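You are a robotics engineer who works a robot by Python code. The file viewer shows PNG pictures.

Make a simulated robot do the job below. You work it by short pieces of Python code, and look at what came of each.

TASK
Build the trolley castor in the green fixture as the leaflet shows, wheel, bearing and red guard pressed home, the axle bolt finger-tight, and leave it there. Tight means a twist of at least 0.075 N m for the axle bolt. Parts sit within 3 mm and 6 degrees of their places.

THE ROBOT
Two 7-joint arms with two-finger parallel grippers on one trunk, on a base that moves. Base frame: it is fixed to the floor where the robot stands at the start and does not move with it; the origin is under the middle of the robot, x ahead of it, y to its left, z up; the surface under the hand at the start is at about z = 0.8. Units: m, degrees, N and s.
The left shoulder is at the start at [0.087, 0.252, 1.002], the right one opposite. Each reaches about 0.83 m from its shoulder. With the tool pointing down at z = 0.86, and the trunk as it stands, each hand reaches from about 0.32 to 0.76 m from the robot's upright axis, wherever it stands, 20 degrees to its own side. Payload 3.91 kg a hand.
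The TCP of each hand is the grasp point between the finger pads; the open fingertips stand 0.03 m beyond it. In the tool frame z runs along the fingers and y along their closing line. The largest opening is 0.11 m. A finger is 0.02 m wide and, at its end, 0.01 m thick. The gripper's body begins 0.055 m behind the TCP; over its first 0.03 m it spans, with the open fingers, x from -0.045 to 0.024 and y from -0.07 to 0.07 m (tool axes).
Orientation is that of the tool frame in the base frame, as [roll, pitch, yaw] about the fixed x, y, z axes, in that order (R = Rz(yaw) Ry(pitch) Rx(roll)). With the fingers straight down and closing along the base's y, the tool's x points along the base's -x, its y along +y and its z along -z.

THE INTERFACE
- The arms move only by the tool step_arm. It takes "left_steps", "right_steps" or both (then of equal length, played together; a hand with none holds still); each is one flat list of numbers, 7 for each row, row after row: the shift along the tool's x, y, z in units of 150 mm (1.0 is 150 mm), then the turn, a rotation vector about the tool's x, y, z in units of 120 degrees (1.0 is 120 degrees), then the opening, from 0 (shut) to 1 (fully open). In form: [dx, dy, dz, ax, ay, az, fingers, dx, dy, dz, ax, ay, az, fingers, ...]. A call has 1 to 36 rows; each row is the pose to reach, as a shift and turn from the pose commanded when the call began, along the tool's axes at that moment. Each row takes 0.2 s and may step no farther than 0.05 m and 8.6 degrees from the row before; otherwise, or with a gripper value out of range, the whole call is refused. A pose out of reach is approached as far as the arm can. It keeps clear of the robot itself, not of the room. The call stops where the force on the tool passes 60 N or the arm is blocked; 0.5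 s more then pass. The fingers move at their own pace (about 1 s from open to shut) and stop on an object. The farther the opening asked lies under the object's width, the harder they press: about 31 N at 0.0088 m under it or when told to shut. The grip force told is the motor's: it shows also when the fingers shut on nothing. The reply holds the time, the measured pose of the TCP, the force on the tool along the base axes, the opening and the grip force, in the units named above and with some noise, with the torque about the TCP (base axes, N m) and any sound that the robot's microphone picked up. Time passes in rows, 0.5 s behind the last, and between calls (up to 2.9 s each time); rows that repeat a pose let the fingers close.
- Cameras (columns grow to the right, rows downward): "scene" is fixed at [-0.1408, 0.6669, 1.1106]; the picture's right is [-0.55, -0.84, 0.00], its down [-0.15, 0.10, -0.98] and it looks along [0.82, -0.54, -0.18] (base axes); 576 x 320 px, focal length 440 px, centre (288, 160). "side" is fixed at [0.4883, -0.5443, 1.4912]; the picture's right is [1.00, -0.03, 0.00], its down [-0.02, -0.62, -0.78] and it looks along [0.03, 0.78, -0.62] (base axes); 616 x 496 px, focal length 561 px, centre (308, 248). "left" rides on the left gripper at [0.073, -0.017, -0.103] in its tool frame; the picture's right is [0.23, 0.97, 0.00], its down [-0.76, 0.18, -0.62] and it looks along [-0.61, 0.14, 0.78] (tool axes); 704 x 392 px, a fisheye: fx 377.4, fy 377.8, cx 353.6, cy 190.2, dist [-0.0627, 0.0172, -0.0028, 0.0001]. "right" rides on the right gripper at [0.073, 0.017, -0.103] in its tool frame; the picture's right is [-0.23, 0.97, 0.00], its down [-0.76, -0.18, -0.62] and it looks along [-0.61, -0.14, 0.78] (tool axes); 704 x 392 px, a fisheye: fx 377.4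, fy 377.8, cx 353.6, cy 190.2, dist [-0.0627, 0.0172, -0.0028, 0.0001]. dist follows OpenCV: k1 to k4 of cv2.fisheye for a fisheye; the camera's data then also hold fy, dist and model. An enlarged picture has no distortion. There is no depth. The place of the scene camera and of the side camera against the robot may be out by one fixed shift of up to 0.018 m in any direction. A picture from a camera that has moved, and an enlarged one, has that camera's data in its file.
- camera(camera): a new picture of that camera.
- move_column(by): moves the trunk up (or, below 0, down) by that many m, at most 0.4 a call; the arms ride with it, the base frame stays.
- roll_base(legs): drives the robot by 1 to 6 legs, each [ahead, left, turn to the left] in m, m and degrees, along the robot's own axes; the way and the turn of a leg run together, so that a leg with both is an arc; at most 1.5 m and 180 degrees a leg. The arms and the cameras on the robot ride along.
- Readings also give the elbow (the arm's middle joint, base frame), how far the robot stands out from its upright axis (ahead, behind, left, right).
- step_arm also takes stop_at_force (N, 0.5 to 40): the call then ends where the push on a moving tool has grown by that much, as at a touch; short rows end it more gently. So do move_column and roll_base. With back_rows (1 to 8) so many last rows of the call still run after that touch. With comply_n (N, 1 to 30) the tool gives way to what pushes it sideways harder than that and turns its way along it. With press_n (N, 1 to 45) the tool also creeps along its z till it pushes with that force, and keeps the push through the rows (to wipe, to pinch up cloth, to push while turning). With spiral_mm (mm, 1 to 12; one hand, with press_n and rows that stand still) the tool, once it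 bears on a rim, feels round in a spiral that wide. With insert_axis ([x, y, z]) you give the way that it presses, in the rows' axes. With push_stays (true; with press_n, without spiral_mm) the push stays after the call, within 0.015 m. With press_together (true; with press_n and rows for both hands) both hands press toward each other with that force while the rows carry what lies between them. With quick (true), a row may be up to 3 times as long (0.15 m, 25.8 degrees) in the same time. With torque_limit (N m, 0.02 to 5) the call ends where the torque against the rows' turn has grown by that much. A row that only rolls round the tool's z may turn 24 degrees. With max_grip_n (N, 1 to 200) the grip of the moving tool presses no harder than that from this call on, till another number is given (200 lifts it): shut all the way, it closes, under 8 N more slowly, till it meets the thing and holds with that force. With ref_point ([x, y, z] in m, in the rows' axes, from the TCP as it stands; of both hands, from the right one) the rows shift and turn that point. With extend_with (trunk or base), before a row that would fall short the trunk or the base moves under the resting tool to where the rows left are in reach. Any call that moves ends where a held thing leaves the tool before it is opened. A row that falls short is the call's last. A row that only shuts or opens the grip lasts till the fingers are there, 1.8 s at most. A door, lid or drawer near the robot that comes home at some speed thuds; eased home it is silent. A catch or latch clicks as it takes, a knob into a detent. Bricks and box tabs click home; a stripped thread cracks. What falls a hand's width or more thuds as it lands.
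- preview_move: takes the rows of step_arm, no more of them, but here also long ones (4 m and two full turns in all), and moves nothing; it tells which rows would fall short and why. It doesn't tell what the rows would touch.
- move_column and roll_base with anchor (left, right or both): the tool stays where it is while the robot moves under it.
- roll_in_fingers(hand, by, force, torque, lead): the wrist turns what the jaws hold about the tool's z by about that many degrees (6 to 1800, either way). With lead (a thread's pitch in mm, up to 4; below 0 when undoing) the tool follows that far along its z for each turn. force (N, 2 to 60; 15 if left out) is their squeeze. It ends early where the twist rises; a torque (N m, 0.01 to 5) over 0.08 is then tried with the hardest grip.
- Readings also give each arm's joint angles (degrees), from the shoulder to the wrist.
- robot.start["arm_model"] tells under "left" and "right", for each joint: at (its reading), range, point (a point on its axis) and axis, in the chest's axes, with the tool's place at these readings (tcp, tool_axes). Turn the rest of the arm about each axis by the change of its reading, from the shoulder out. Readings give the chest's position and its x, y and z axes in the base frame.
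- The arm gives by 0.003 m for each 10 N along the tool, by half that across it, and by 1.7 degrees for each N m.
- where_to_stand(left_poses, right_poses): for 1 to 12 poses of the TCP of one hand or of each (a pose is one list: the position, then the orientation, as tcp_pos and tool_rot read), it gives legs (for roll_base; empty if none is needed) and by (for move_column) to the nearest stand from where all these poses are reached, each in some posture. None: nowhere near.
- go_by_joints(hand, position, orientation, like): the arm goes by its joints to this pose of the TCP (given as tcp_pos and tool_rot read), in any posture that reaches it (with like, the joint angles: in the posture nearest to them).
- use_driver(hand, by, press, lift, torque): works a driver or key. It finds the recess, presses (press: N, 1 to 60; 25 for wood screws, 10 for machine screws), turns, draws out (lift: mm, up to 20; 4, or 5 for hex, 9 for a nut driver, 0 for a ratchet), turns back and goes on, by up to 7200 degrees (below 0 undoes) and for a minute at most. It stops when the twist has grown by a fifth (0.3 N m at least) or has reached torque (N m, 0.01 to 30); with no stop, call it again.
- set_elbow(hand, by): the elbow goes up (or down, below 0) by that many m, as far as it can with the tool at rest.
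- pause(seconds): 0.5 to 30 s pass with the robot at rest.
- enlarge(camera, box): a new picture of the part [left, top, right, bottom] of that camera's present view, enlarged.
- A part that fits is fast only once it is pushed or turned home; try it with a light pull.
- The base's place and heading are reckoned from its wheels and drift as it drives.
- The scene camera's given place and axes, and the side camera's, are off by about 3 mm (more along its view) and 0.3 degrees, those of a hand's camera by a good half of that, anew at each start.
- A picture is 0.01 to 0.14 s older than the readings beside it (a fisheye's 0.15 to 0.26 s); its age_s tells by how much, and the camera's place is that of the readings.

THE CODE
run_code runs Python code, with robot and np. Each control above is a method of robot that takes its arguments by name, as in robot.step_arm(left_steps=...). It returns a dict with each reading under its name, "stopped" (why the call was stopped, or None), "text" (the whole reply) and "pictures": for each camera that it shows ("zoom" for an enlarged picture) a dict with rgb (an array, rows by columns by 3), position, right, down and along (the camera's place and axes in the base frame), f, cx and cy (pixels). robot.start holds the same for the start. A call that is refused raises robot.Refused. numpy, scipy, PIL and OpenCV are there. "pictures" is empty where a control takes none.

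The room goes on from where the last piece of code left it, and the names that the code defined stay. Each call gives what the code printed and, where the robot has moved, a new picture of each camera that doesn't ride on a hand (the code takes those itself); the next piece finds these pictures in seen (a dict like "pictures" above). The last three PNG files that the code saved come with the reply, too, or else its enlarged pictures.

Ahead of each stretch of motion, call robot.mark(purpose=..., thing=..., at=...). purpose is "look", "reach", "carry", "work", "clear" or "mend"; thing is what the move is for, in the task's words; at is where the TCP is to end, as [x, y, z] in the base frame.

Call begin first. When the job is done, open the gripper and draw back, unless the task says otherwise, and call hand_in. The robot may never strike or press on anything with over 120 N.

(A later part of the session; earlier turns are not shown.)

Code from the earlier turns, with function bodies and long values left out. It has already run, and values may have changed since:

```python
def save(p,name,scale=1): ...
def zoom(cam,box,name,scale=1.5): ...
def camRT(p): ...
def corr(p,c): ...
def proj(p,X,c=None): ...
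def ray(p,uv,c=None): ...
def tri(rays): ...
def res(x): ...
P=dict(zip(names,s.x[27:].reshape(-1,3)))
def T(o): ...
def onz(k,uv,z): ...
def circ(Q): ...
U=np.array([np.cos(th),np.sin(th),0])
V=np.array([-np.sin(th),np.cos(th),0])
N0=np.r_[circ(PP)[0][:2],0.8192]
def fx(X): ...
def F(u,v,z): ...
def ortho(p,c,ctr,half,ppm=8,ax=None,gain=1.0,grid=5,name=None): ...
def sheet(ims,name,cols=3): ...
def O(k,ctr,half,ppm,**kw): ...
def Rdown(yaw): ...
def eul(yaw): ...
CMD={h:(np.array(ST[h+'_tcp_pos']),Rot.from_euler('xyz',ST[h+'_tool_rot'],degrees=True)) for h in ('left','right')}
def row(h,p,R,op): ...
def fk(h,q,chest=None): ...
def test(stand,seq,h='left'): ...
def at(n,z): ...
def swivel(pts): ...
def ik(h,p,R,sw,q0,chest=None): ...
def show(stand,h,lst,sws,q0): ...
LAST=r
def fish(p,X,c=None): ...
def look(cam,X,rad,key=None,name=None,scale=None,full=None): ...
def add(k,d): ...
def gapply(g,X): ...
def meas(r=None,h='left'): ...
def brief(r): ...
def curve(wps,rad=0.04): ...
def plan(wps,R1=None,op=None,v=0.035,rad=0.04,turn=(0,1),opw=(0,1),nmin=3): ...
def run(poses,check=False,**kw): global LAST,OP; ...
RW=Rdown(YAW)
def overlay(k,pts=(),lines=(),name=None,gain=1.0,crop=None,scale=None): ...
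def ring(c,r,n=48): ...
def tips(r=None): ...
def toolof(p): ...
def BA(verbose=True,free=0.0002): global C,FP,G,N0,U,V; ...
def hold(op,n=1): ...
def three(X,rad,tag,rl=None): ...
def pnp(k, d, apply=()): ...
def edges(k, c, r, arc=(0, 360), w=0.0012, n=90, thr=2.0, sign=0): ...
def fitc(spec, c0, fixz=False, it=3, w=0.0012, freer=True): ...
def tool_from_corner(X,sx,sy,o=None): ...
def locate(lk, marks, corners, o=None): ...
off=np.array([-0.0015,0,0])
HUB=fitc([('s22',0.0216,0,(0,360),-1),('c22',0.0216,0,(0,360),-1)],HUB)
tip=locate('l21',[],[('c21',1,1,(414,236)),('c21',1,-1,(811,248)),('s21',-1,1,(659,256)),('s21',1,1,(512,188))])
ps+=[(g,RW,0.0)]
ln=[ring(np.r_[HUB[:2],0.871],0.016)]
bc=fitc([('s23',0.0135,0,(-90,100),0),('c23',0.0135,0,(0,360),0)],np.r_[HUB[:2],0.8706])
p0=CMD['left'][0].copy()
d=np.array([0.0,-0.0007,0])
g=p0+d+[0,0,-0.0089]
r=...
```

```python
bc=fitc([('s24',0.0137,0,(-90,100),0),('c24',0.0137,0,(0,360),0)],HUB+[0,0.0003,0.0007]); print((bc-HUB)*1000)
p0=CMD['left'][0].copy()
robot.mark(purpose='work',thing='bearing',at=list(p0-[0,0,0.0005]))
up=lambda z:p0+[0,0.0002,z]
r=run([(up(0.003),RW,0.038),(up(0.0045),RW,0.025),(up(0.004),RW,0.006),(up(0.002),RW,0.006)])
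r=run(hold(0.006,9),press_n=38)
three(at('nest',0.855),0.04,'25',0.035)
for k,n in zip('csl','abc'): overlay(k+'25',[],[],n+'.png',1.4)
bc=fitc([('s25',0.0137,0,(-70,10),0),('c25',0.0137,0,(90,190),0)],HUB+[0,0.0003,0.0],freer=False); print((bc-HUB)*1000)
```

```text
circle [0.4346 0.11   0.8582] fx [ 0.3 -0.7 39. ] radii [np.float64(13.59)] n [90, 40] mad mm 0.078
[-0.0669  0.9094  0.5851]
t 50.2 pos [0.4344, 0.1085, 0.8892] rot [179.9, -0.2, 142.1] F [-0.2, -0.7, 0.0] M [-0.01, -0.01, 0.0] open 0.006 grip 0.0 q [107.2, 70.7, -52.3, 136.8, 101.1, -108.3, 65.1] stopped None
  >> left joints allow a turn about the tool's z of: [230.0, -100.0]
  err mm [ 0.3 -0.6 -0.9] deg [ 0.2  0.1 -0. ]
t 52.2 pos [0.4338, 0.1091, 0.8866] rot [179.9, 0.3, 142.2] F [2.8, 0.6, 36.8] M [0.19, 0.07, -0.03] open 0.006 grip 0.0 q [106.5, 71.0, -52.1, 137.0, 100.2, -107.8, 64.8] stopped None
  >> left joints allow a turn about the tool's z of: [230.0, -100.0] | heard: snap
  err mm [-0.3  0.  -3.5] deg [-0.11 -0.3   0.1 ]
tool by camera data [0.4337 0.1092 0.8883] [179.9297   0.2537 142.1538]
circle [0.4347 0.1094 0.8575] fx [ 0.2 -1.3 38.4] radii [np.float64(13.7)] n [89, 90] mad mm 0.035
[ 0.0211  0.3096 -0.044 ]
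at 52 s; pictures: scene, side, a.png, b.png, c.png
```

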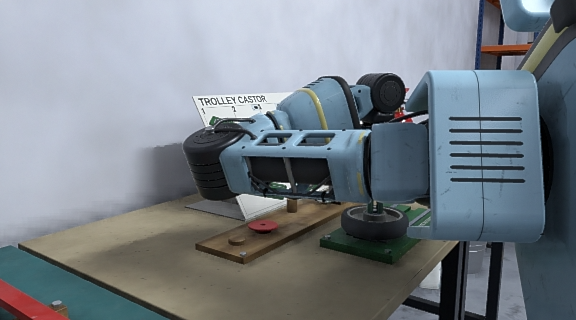

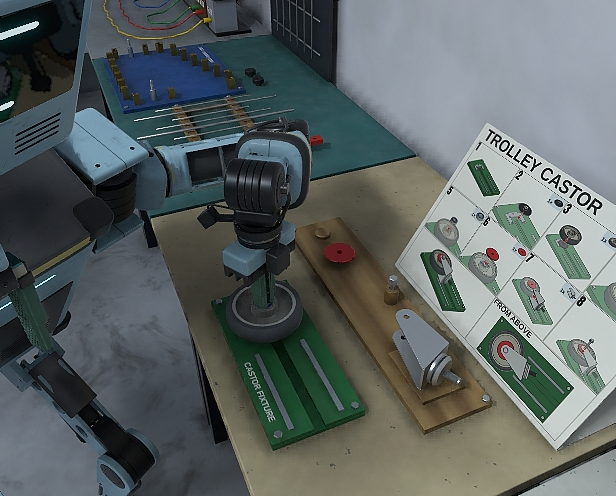

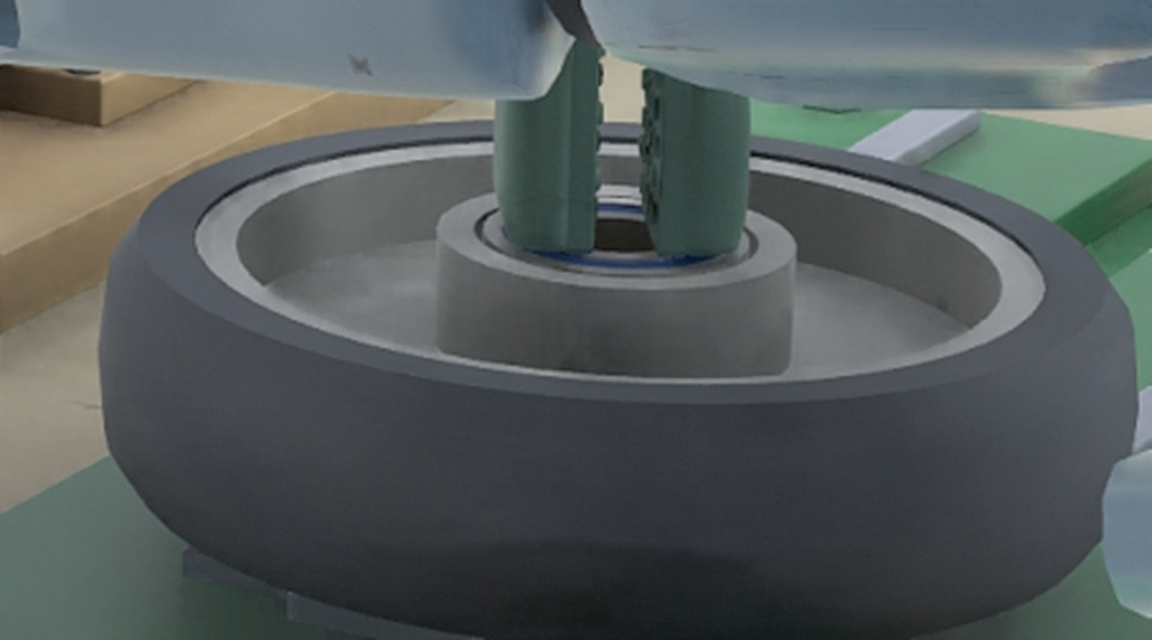

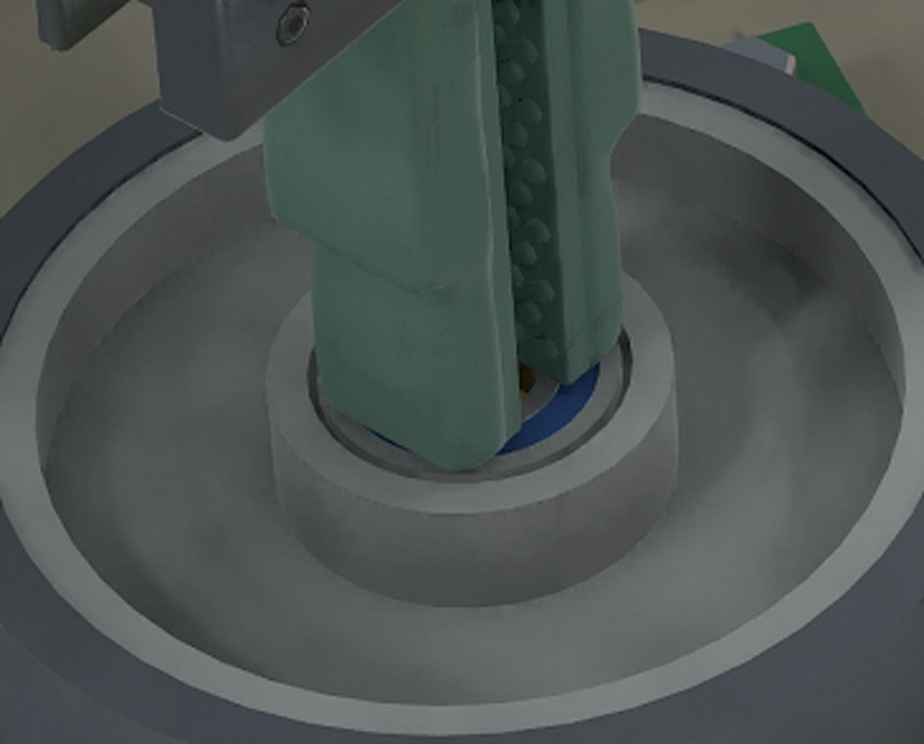

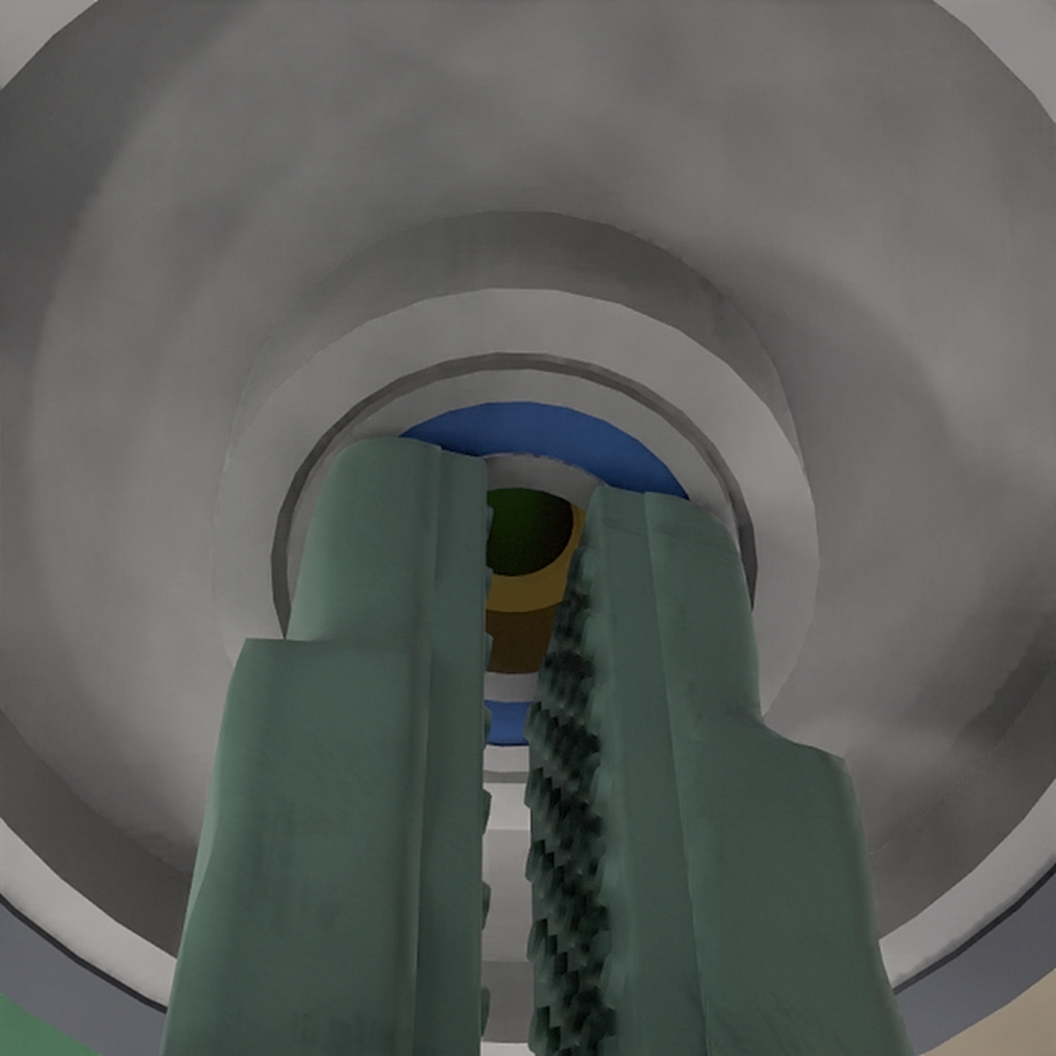

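```python
CMD['left']=(np.array([0.4340,0.1091,0.8875]),RW); p0=CMD['left'][0].copy()
robot.mark(purpose='reach',thing='red guard',at=list(at('red',0.85)))
off=np.array([-0.0008,0,0])
run(plan([np.r_[p0[:2],0.918],at('red',0.912)+off,at('red',0.872)+off],RW,0.072,rad=[0.016,0.03],v=0.032,opw=(0.12,0.7)),check=True)
three(at('red',0.83),0.05,'26',0.055)
ln=[ring(P['red'],0.028)]
for k,n in zip('csl','abc'): overlay(k+'26',[],ln,n+'.png',1.4)
look('scene',at('nest',0.85),0.04,'c27'); look('side',at('nest',0.85),0.04,'s27')
HUB=fitc([('s27',0.0216,0,(0,360),-1),('c27',0.0216,0,(0,360),-1)],HUB)
bc=fitc([('s27',0.0137,0,(0,360),1),('c27',0.0137,0,(0,360),1)],HUB); print((bc-HUB)*1000)
```

```text
t 55.1 pos [0.5657, 0.2738, 0.8581] rot [179.8, -0.1, 142.0] F [-0.2, 0.1, 0.6] M [0.0, -0.02, -0.02] open 0.0726 grip 0.1 q [94.8, 99.4, -54.8, 116.3, 96.2, -92.4, 17.5] stopped None
  >> left joints allow a turn about the tool's z of: [190.0, -150.0]
  err mm [ -1.2   0.5 -13.9] deg [ 0.22 -0.04 -0.1 ]
tool by camera data [0.5646 0.2727 0.8576] [179.6705  -0.326  141.9162]
circle [0.4346 0.1094 0.8576] fx [ 0.2 -1.3 38.5] radii [np.float64(21.55)] n [89, 90] mad mm 0.036
circle [0.4346 0.1094 0.8577] fx [ 0.2 -1.3 38.6] radii [np.float64(13.72)] n [90, 90] mad mm 0.069
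[ 0.0087 -0.0127  0.0971]
at 55 s; pictures: scene, side, a.png, b.png, c.png
```

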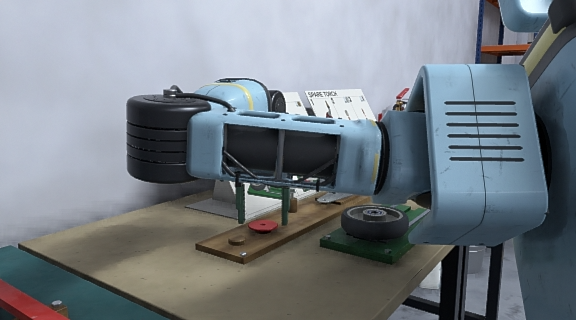

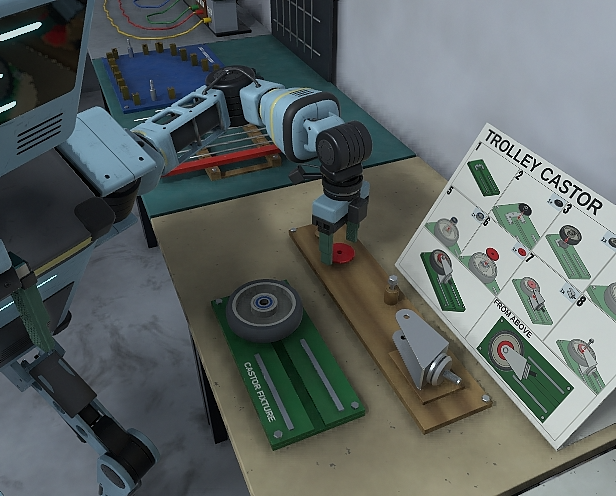

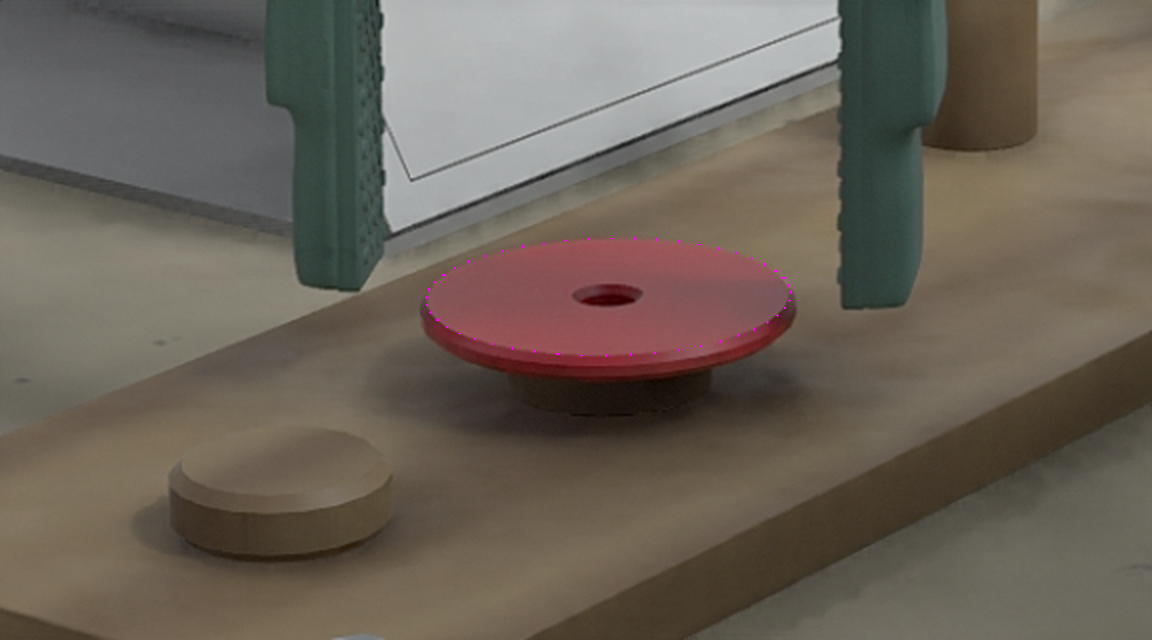

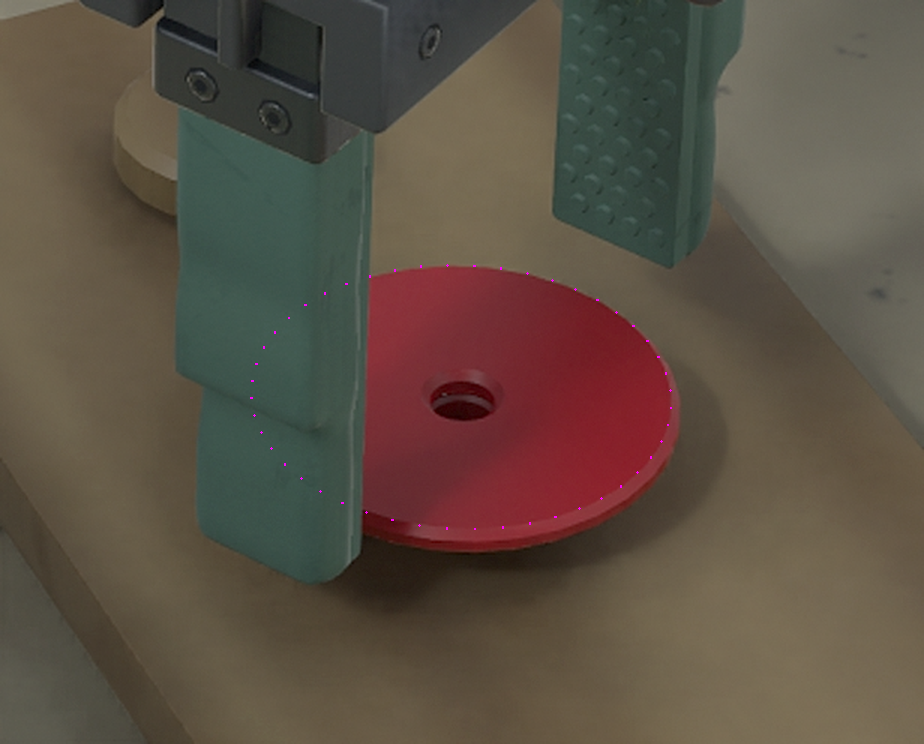

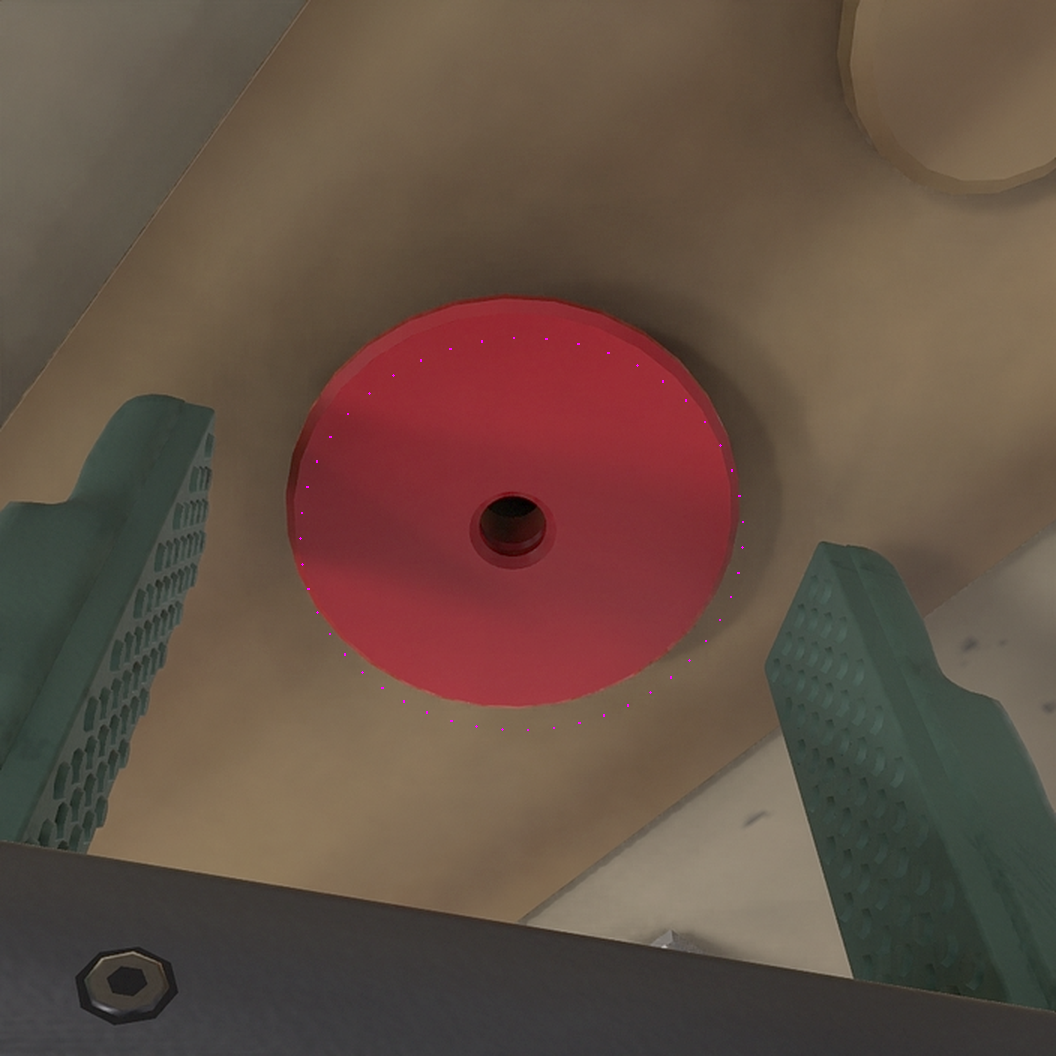

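```python
tip=locate('l26',[],[('c26',1,1,(359,292)),('c26',1,-1,(843,309)),('s26',-1,1,(673,269)),('s26',1,1,(553,216))])
CMD['left']=(CMD['left'][0]*[1,1,0]+[0,0,tip[2]+0.03],RW)
d=P['red']-tip; print(d*1000); assert np.abs(d[:2]).max()<0.004
g=CMD['left'][0]+d+[0,0,-0.0062]
ps=plan([g],RW,v=0.006); ps+=[(g,RW,0.0)]
r=run(ps,max_grip_n=200)
assert 0.052<r['left_opening']<0.060
robot.mark(purpose='carry',thing='red guard',at=list(np.r_[HUB[:2],0.8855]))
run(plan([np.r_[g[:2],0.915],np.r_[0.4341,0.1093,0.915],np.r_[0.4341,0.1093,0.8975]],RW,rad=[0.03,0.015],v=0.03),check=True)
three(at('nest',0.865),0.045,'28',0.05)
ln=[ring(np.r_[HUB[:2],0.8737],0.028)]
for k,n in zip('csl','abc'): overlay(k+'28',[],ln,n+'.png',1.4)
```

```text
true tcp [0.5673 0.273  0.8578] tip [0.5673 0.2732 0.8278] cmd [0.5669 0.2733 0.872 ] res [ 0.1 -0.1  0.7  0.9 -0.5 -0.6  0.9 -0. ]
[ 0.4456  0.097  -2.2977]
t 57.0 pos [0.5671, 0.2741, 0.8497] rot [179.8, -0.1, 142.0] F [-0.1, -0.6, -0.3] M [-0.03, -0.01, 0.04] open 0.0562 grip 31.5 q [99.3, 99.1, -60.5, 116.3, 95.0, -91.7, 17.4] stopped None
  >> left joints allow a turn about the tool's z of: [190.0, -150.0]
  err mm [-0.3  0.7  0.4] deg [ 0.22 -0.04 -0.1 ]
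t 60.2 pos [0.4341, 0.1095, 0.899] rot [179.8, 0.0, 142.0] F [0.1, -0.3, 0.1] M [0.0, 0.05, 0.02] open 0.0562 grip 30.8 q [110.4, 71.0, -54.4, 136.6, 102.4, -108.4, 65.1] stopped None
  >> left joints allow a turn about the tool's z of: [230.0, -100.0]
  err mm [0.  0.2 1.5] deg [ 0.16 -0.12 -0.1 ]
tool by camera data [0.4342 0.111  0.8969] [179.7125  -0.2086 141.9987]
at 60 s; pictures: scene, side, a.png, b.png, c.png
```

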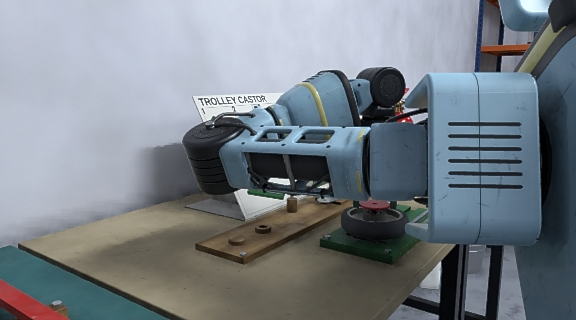

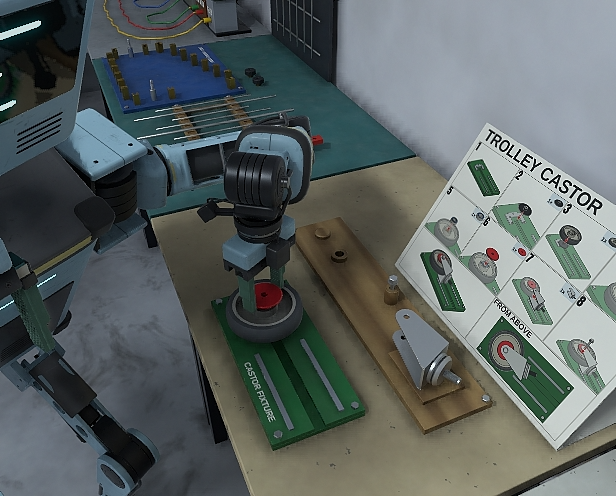

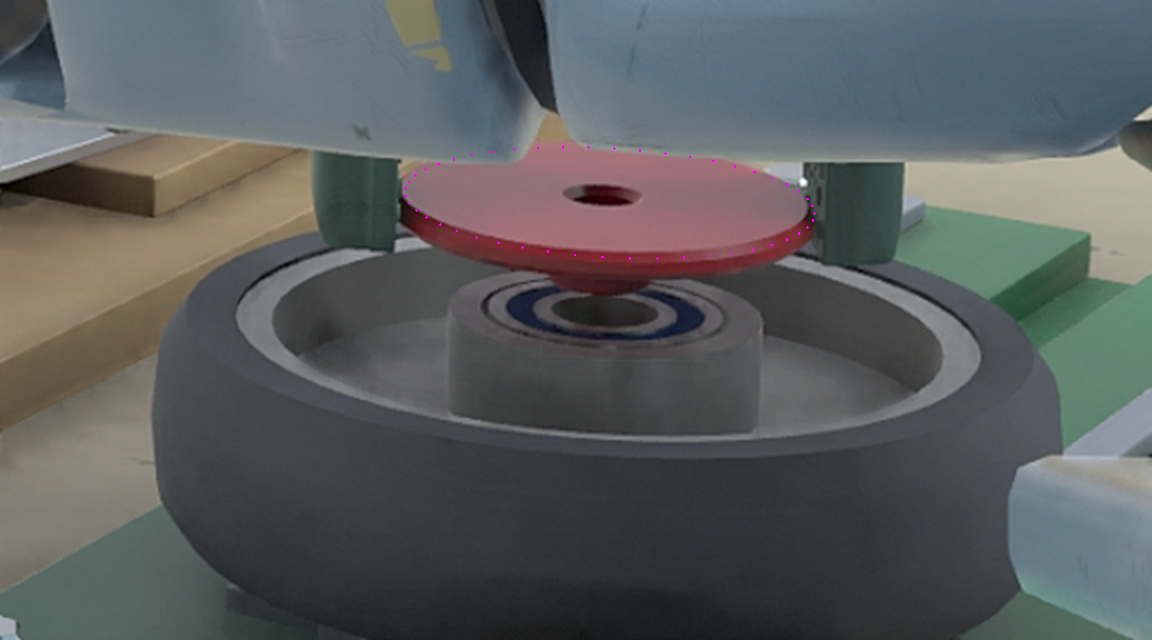

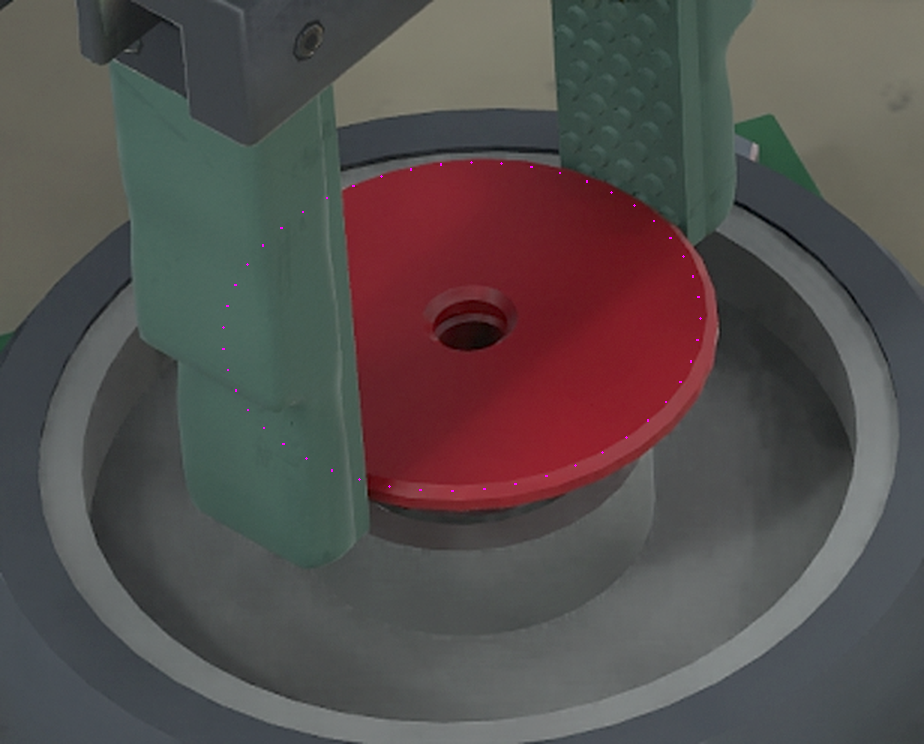

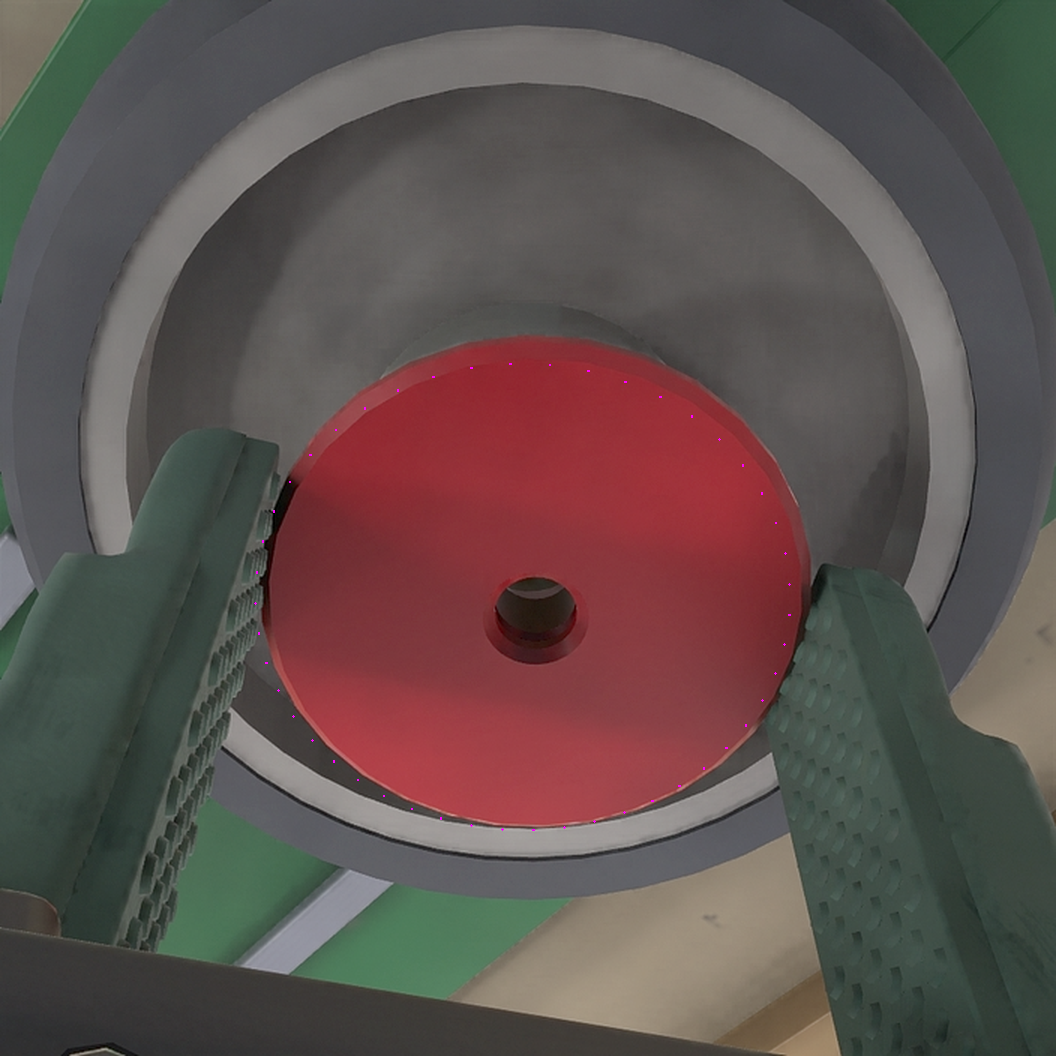

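```python
X,e=T({'c28':(602.5,195),'s28':(470.5,317.5)}); print((X-HUB)*1000,e)
p0=CMD['left'][0].copy(); d=np.r_[(HUB-X)[:2],0]; assert np.abs(d).max()<0.002
dz=HUB[2]+0.004+0.002-X[2]
g=p0+d+V*0.001+[0,0,dz]
r=run(plan([p0+d+[0,0,-0.003],p0+d+[0,0,-0.008],g],RW,v=0.003,rad=0.002))
assert r['left_wrist_force'][2]<8
robot.mark(purpose='work',thing='red guard',at=list(g-[0,0,0.002]))
gpre=g.copy()
r=run(hold(0.0,9),press_n=33)
three(at('nest',0.86),0.045,'29',0.05)
ln=[ring(np.r_[N0[:2],0.8616],0.028)]
for k,n in zip('csl','abc'): overlay(k+'29',[],ln,n+'.png',1.4)
```

```text
[ 1.0183  0.2059 16.7752] [np.float64(0.0), np.float64(0.0)]
t 61.5 pos [0.4333, 0.1084, 0.8862] rot [179.8, -0.1, 142.0] F [0.2, 0.7, 0.3] M [0.0, -0.02, 0.05] open 0.0562 grip 30.7 q [108.8, 71.4, -55.1, 137.3, 100.7, -107.0, 65.0] stopped None
  >> left joints allow a turn about the tool's z of: [230.0, -100.0]
  err mm [ 0.6 -1.6 -0.5] deg [ 0.22 -0.04 -0.1 ]
t 63.7 pos [0.432, 0.1109, 0.8758] rot [179.7, 0.6, 142.2] F [1.9, 0.9, 26.1] M [0.03, -0.03, 0.05] open 0.0562 grip 30.9 q [106.9, 72.2, -55.5, 138.1, 98.3, -105.3, 64.6] stopped None
  >> left joints allow a turn about the tool's z of: [230.0, -100.0] | heard: snap
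  err mm [ -0.7   0.9 -10.9] deg [-0.13 -0.66  0.1 ]
tool by camera data [0.4322 0.1099 0.8757] [179.7361   0.528  142.2201]
at 64 s; pictures: scene, side, a.png, b.png, c.png
```

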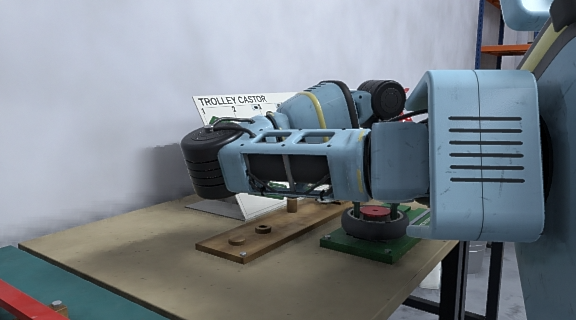

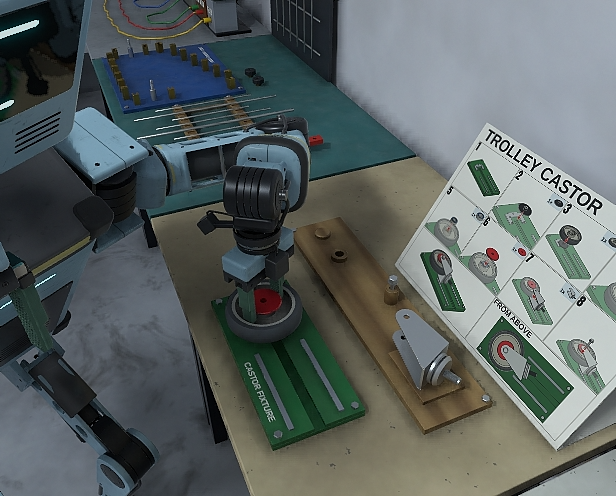

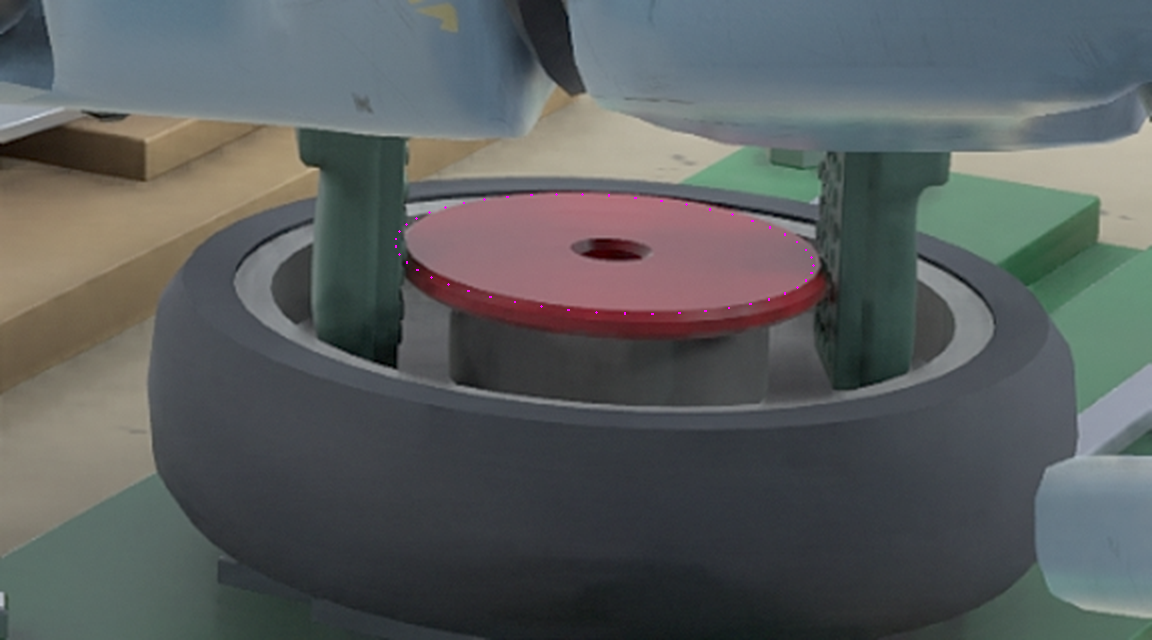

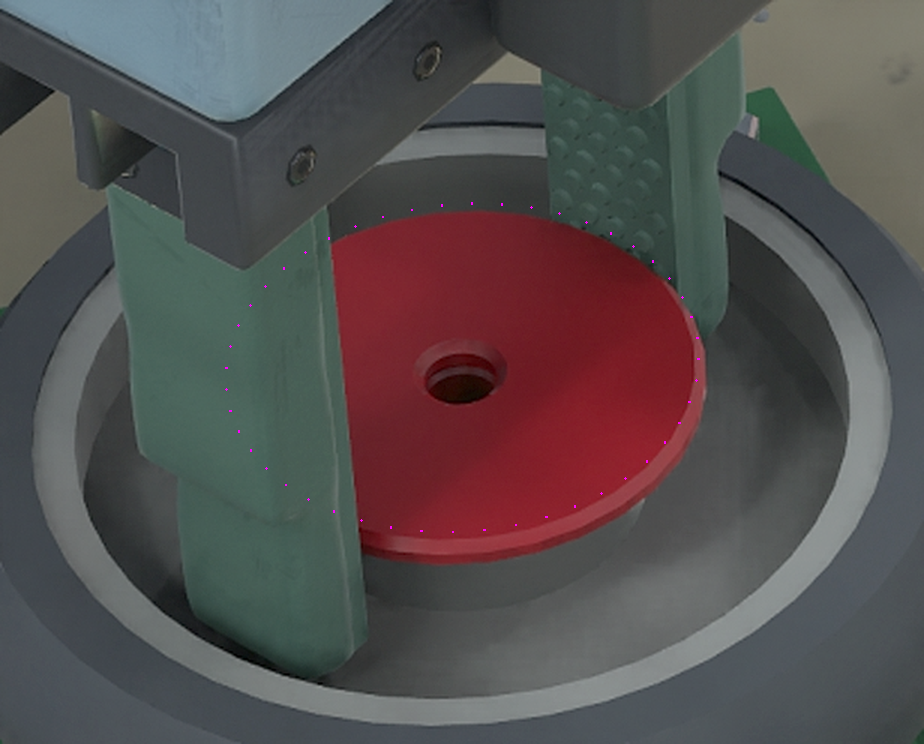

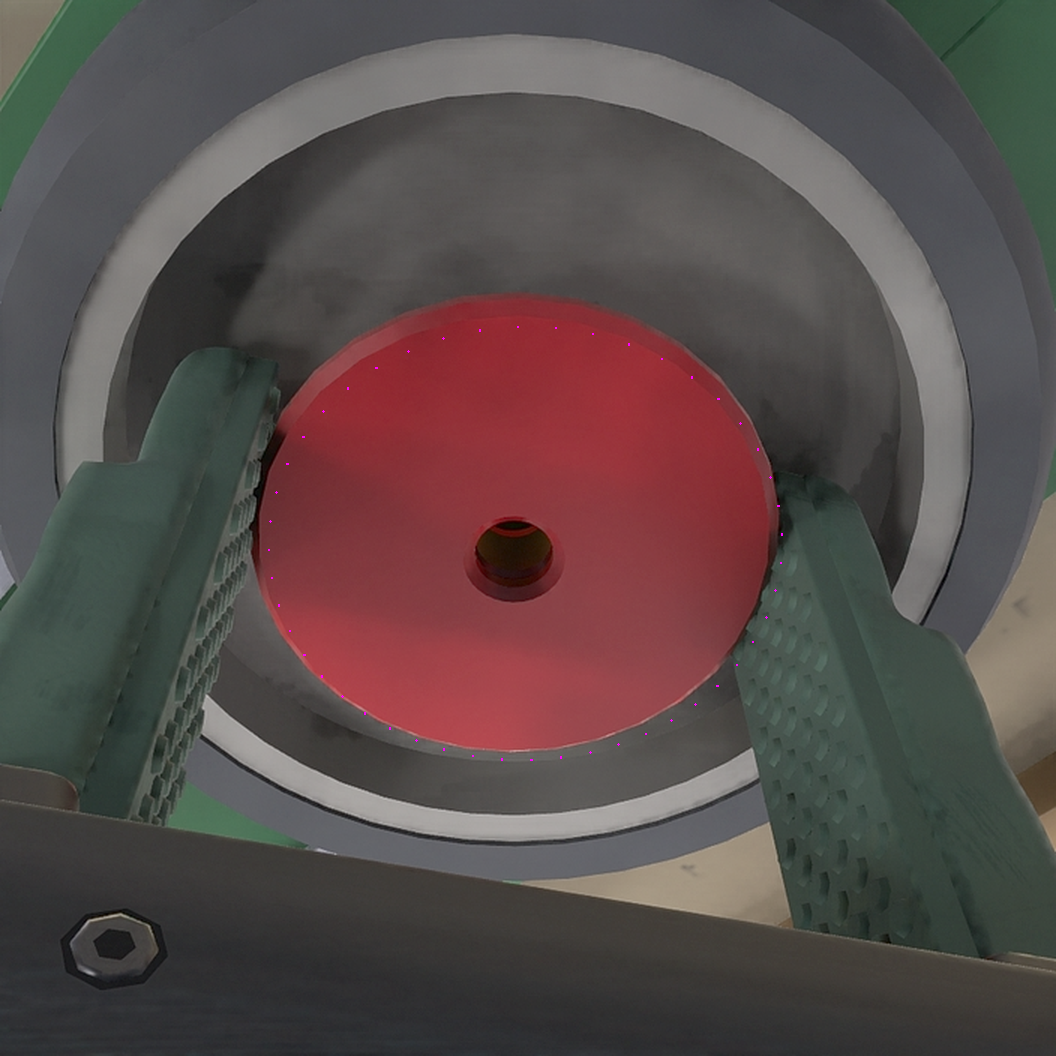

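```python
RED,e=T({'c29':(611,249.5),'s29':(461,371.5)}); print(RED,fx(RED),e)
CMD['left']=(np.r_[gpre[:2],0.8757-0.0100],RW); p0=CMD['left'][0].copy()
robot.mark(purpose='work',thing='red guard',at=list(np.r_[gpre[:2],0.878]))
r=run(plan([p0+[0,0,0.0128]],RW,v=0.005))
three(at('nest',0.845),0.065,'30',0.05)
ln=[ring(RED,0.028)]
for k,n in zip('cs','ab'): overlay(k+'30',[],ln,n+'.png',1.8)
rc=fitc([('s30',0.0055,0,(0,360),0),('c30',0.0055,0,(0,360),0)],RED+[0,0,0.0015]); print((rc-RED)*1000)
```

```text
[0.4339 0.1091 0.8617] [-0.6 -1.3 42.6] [np.float64(0.06), np.float64(0.06)]
t 64.8 pos [0.4333, 0.11, 0.8756] rot [179.5, -0.2, 142.0] F [-0.1, 1.5, -3.5] M [0.07, -0.09, 0.0] open 0.0561 grip 29.8 q [107.2, 71.6, -55.4, 137.9, 98.9, -106.2, 64.9] stopped None
  >> left joints allow a turn about the tool's z of: [230.0, -100.0]
  err mm [ 0.6 -0.  -2.9] deg [ 0.52 -0.15 -0.1 ]
tool by camera data [0.4327 0.1103 0.8771] [179.4167  -0.309  141.9978]
circle [0.4336 0.1097 0.8625] fx [-0.7 -0.6 43.4] radii [np.float64(5.41)] n [86, 68] mad mm 0.115
[-0.3282  0.5751  0.7764]
at 65 s; pictures: scene, side, a.png, b.png
```

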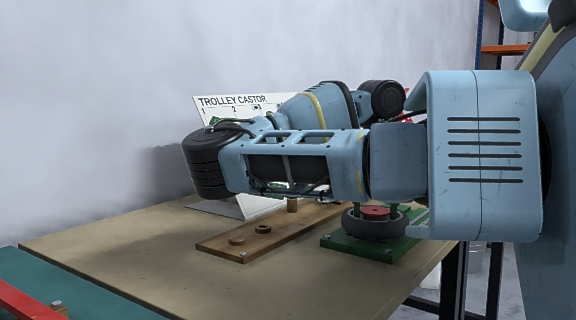

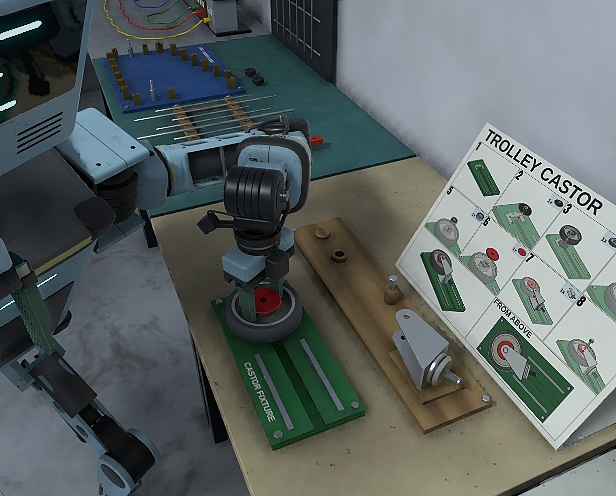

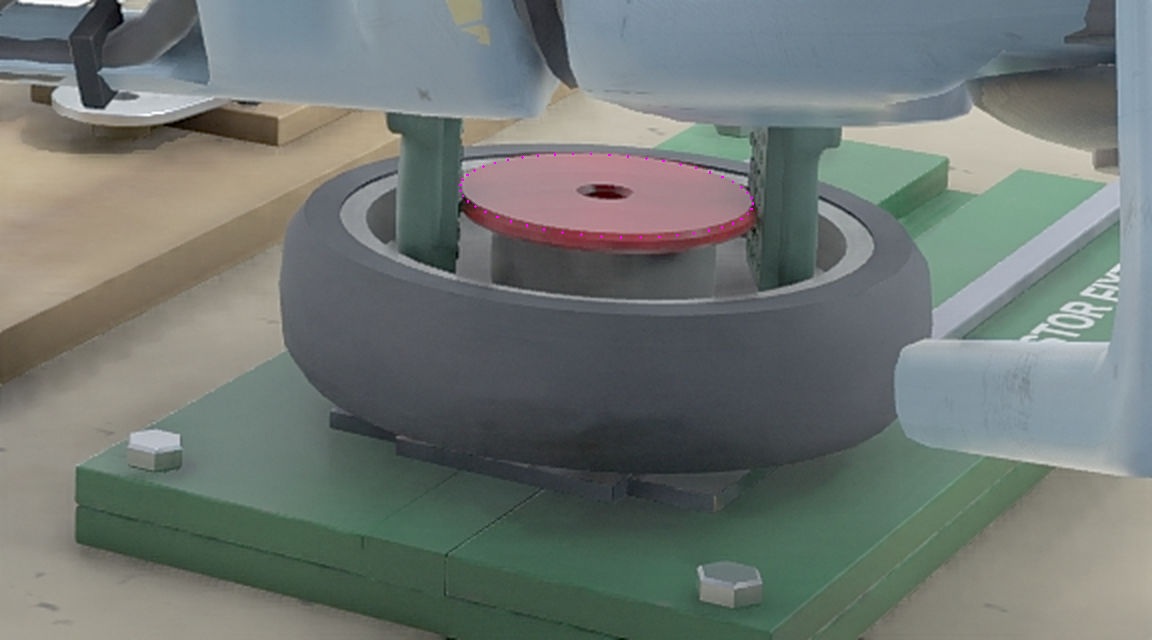

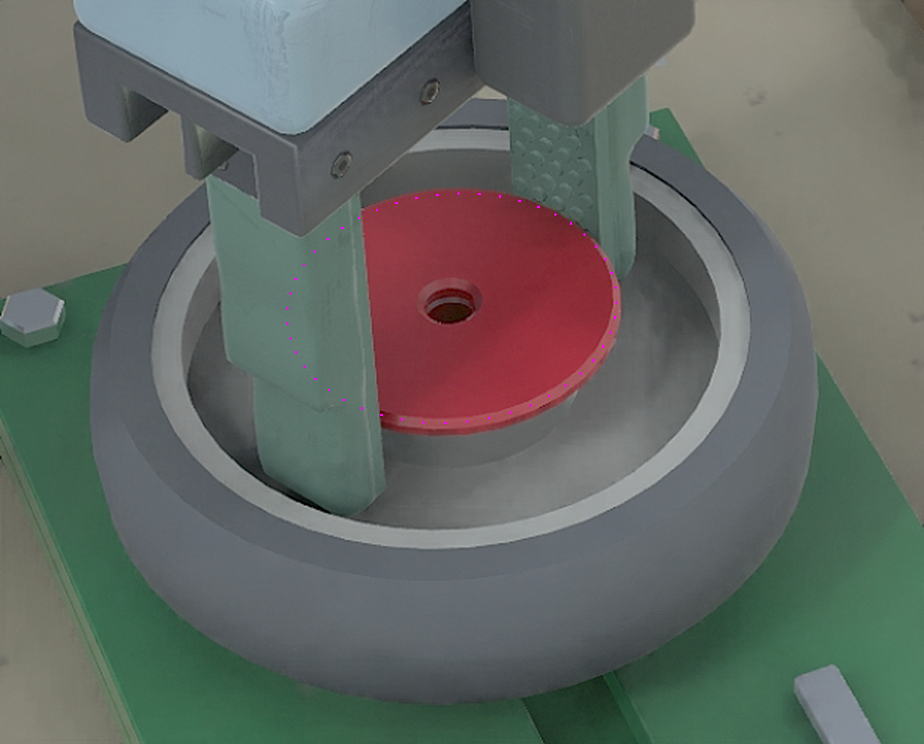

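```python
p0=CMD['left'][0].copy(); g=p0+U*0.0007+V*0.0003+[0,0,-0.0024]
robot.mark(purpose='clear',thing='red guard',at=list(np.r_[g[:2],0.91]))
r=run([((p0+g)/2,RW,0.0),(g,RW,0.0),(g,RW,0.063)])
CMD['left']=(np.r_[g[:2]+[0.0004,0],0.8757],RW)
RF=Rdown(22.18+13-90)
FG=P['fh_top']+U*(-0.00075)+V*(-0.08205); print(FG)
robot.mark(purpose='reach',thing='fork',at=list(np.r_[FG[:2],0.86]))
run(plan([np.r_[CMD['left'][0][:2],0.928],np.r_[FG[:2],0.928],np.r_[FG[:2],0.908]],RF,0.080,rad=[0.025,0.018],v=0.035,opw=(0.2,0.7),turn=(0.15,0.85)),check=True)
print(LAST['left_elbow'])
X=np.r_[FG[:2],0.865]+V*0.03
look('side',X,0.07,'s31'); look('left',X,0.07,'l31'); look('scene',at('nest',0.85),0.045,'c32'); look('side',at('nest',0.85),0.045,'s32')
fpt=lambda u,v,dz=0:P['fh_top']+U*u/1000+V*(v-59.3)/1000+[0,0,dz]
FK=[fpt(0,59.3),fpt(29.2,-10.3),fpt(-31.4,-32.2),fpt(-29,-36.5)]
overlay('s31',FK+tips(),[],'a.png',1.4); overlay('l31',FK,[],'b.png',1.2)
RED=fitc([('s32',0.0055,0,(0,360),0),('c32',0.0055,0,(0,360),0)],RED)
overlay('s32',[],[ring(RED,0.028),ring(RED,0.0055)],'c.png',1.4);
```

```text
t 65.7 pos [0.4336, 0.1098, 0.8756] rot [179.7, -0.1, 141.8] F [0.6, 0.1, 0.2] M [0.01, 0.02, 0.02] open 0.0629 grip 0.1 q [107.0, 71.8, -55.4, 137.8, 98.9, -105.9, 64.6] stopped None
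  >> left joints allow a turn about the tool's z of: [230.0, -100.0]
  err mm [ 0.4 -0.8 -0.5] deg [ 0.3  -0.11 -0.3 ]
[ 0.6858 -0.017   0.8692]
t 69.1 pos [0.6852, -0.0184, 0.9104] rot [179.9, 0.0, 125.3] F [1.0, 0.3, 0.4] M [-0.02, 0.01, 0.0] open 0.0811 grip 0.0 q [128.1, 41.3, -77.2, 65.7, 85.6, -104.3, 6.4] stopped None
  >> left joints allow a turn about the tool's z of: [170.0, -160.0]
  err mm [-0.6 -1.4  2.4] deg [ 0.06 -0.08  0.12]
[0.5169, 0.2265, 1.0243]
circle [0.4338 0.1095 0.8619] fx [-0.6 -0.9 42.8] radii [np.float64(5.47)] n [79, 85] mad mm 0.107
at 69 s; pictures: scene, side, a.png, b.png, c.png
```

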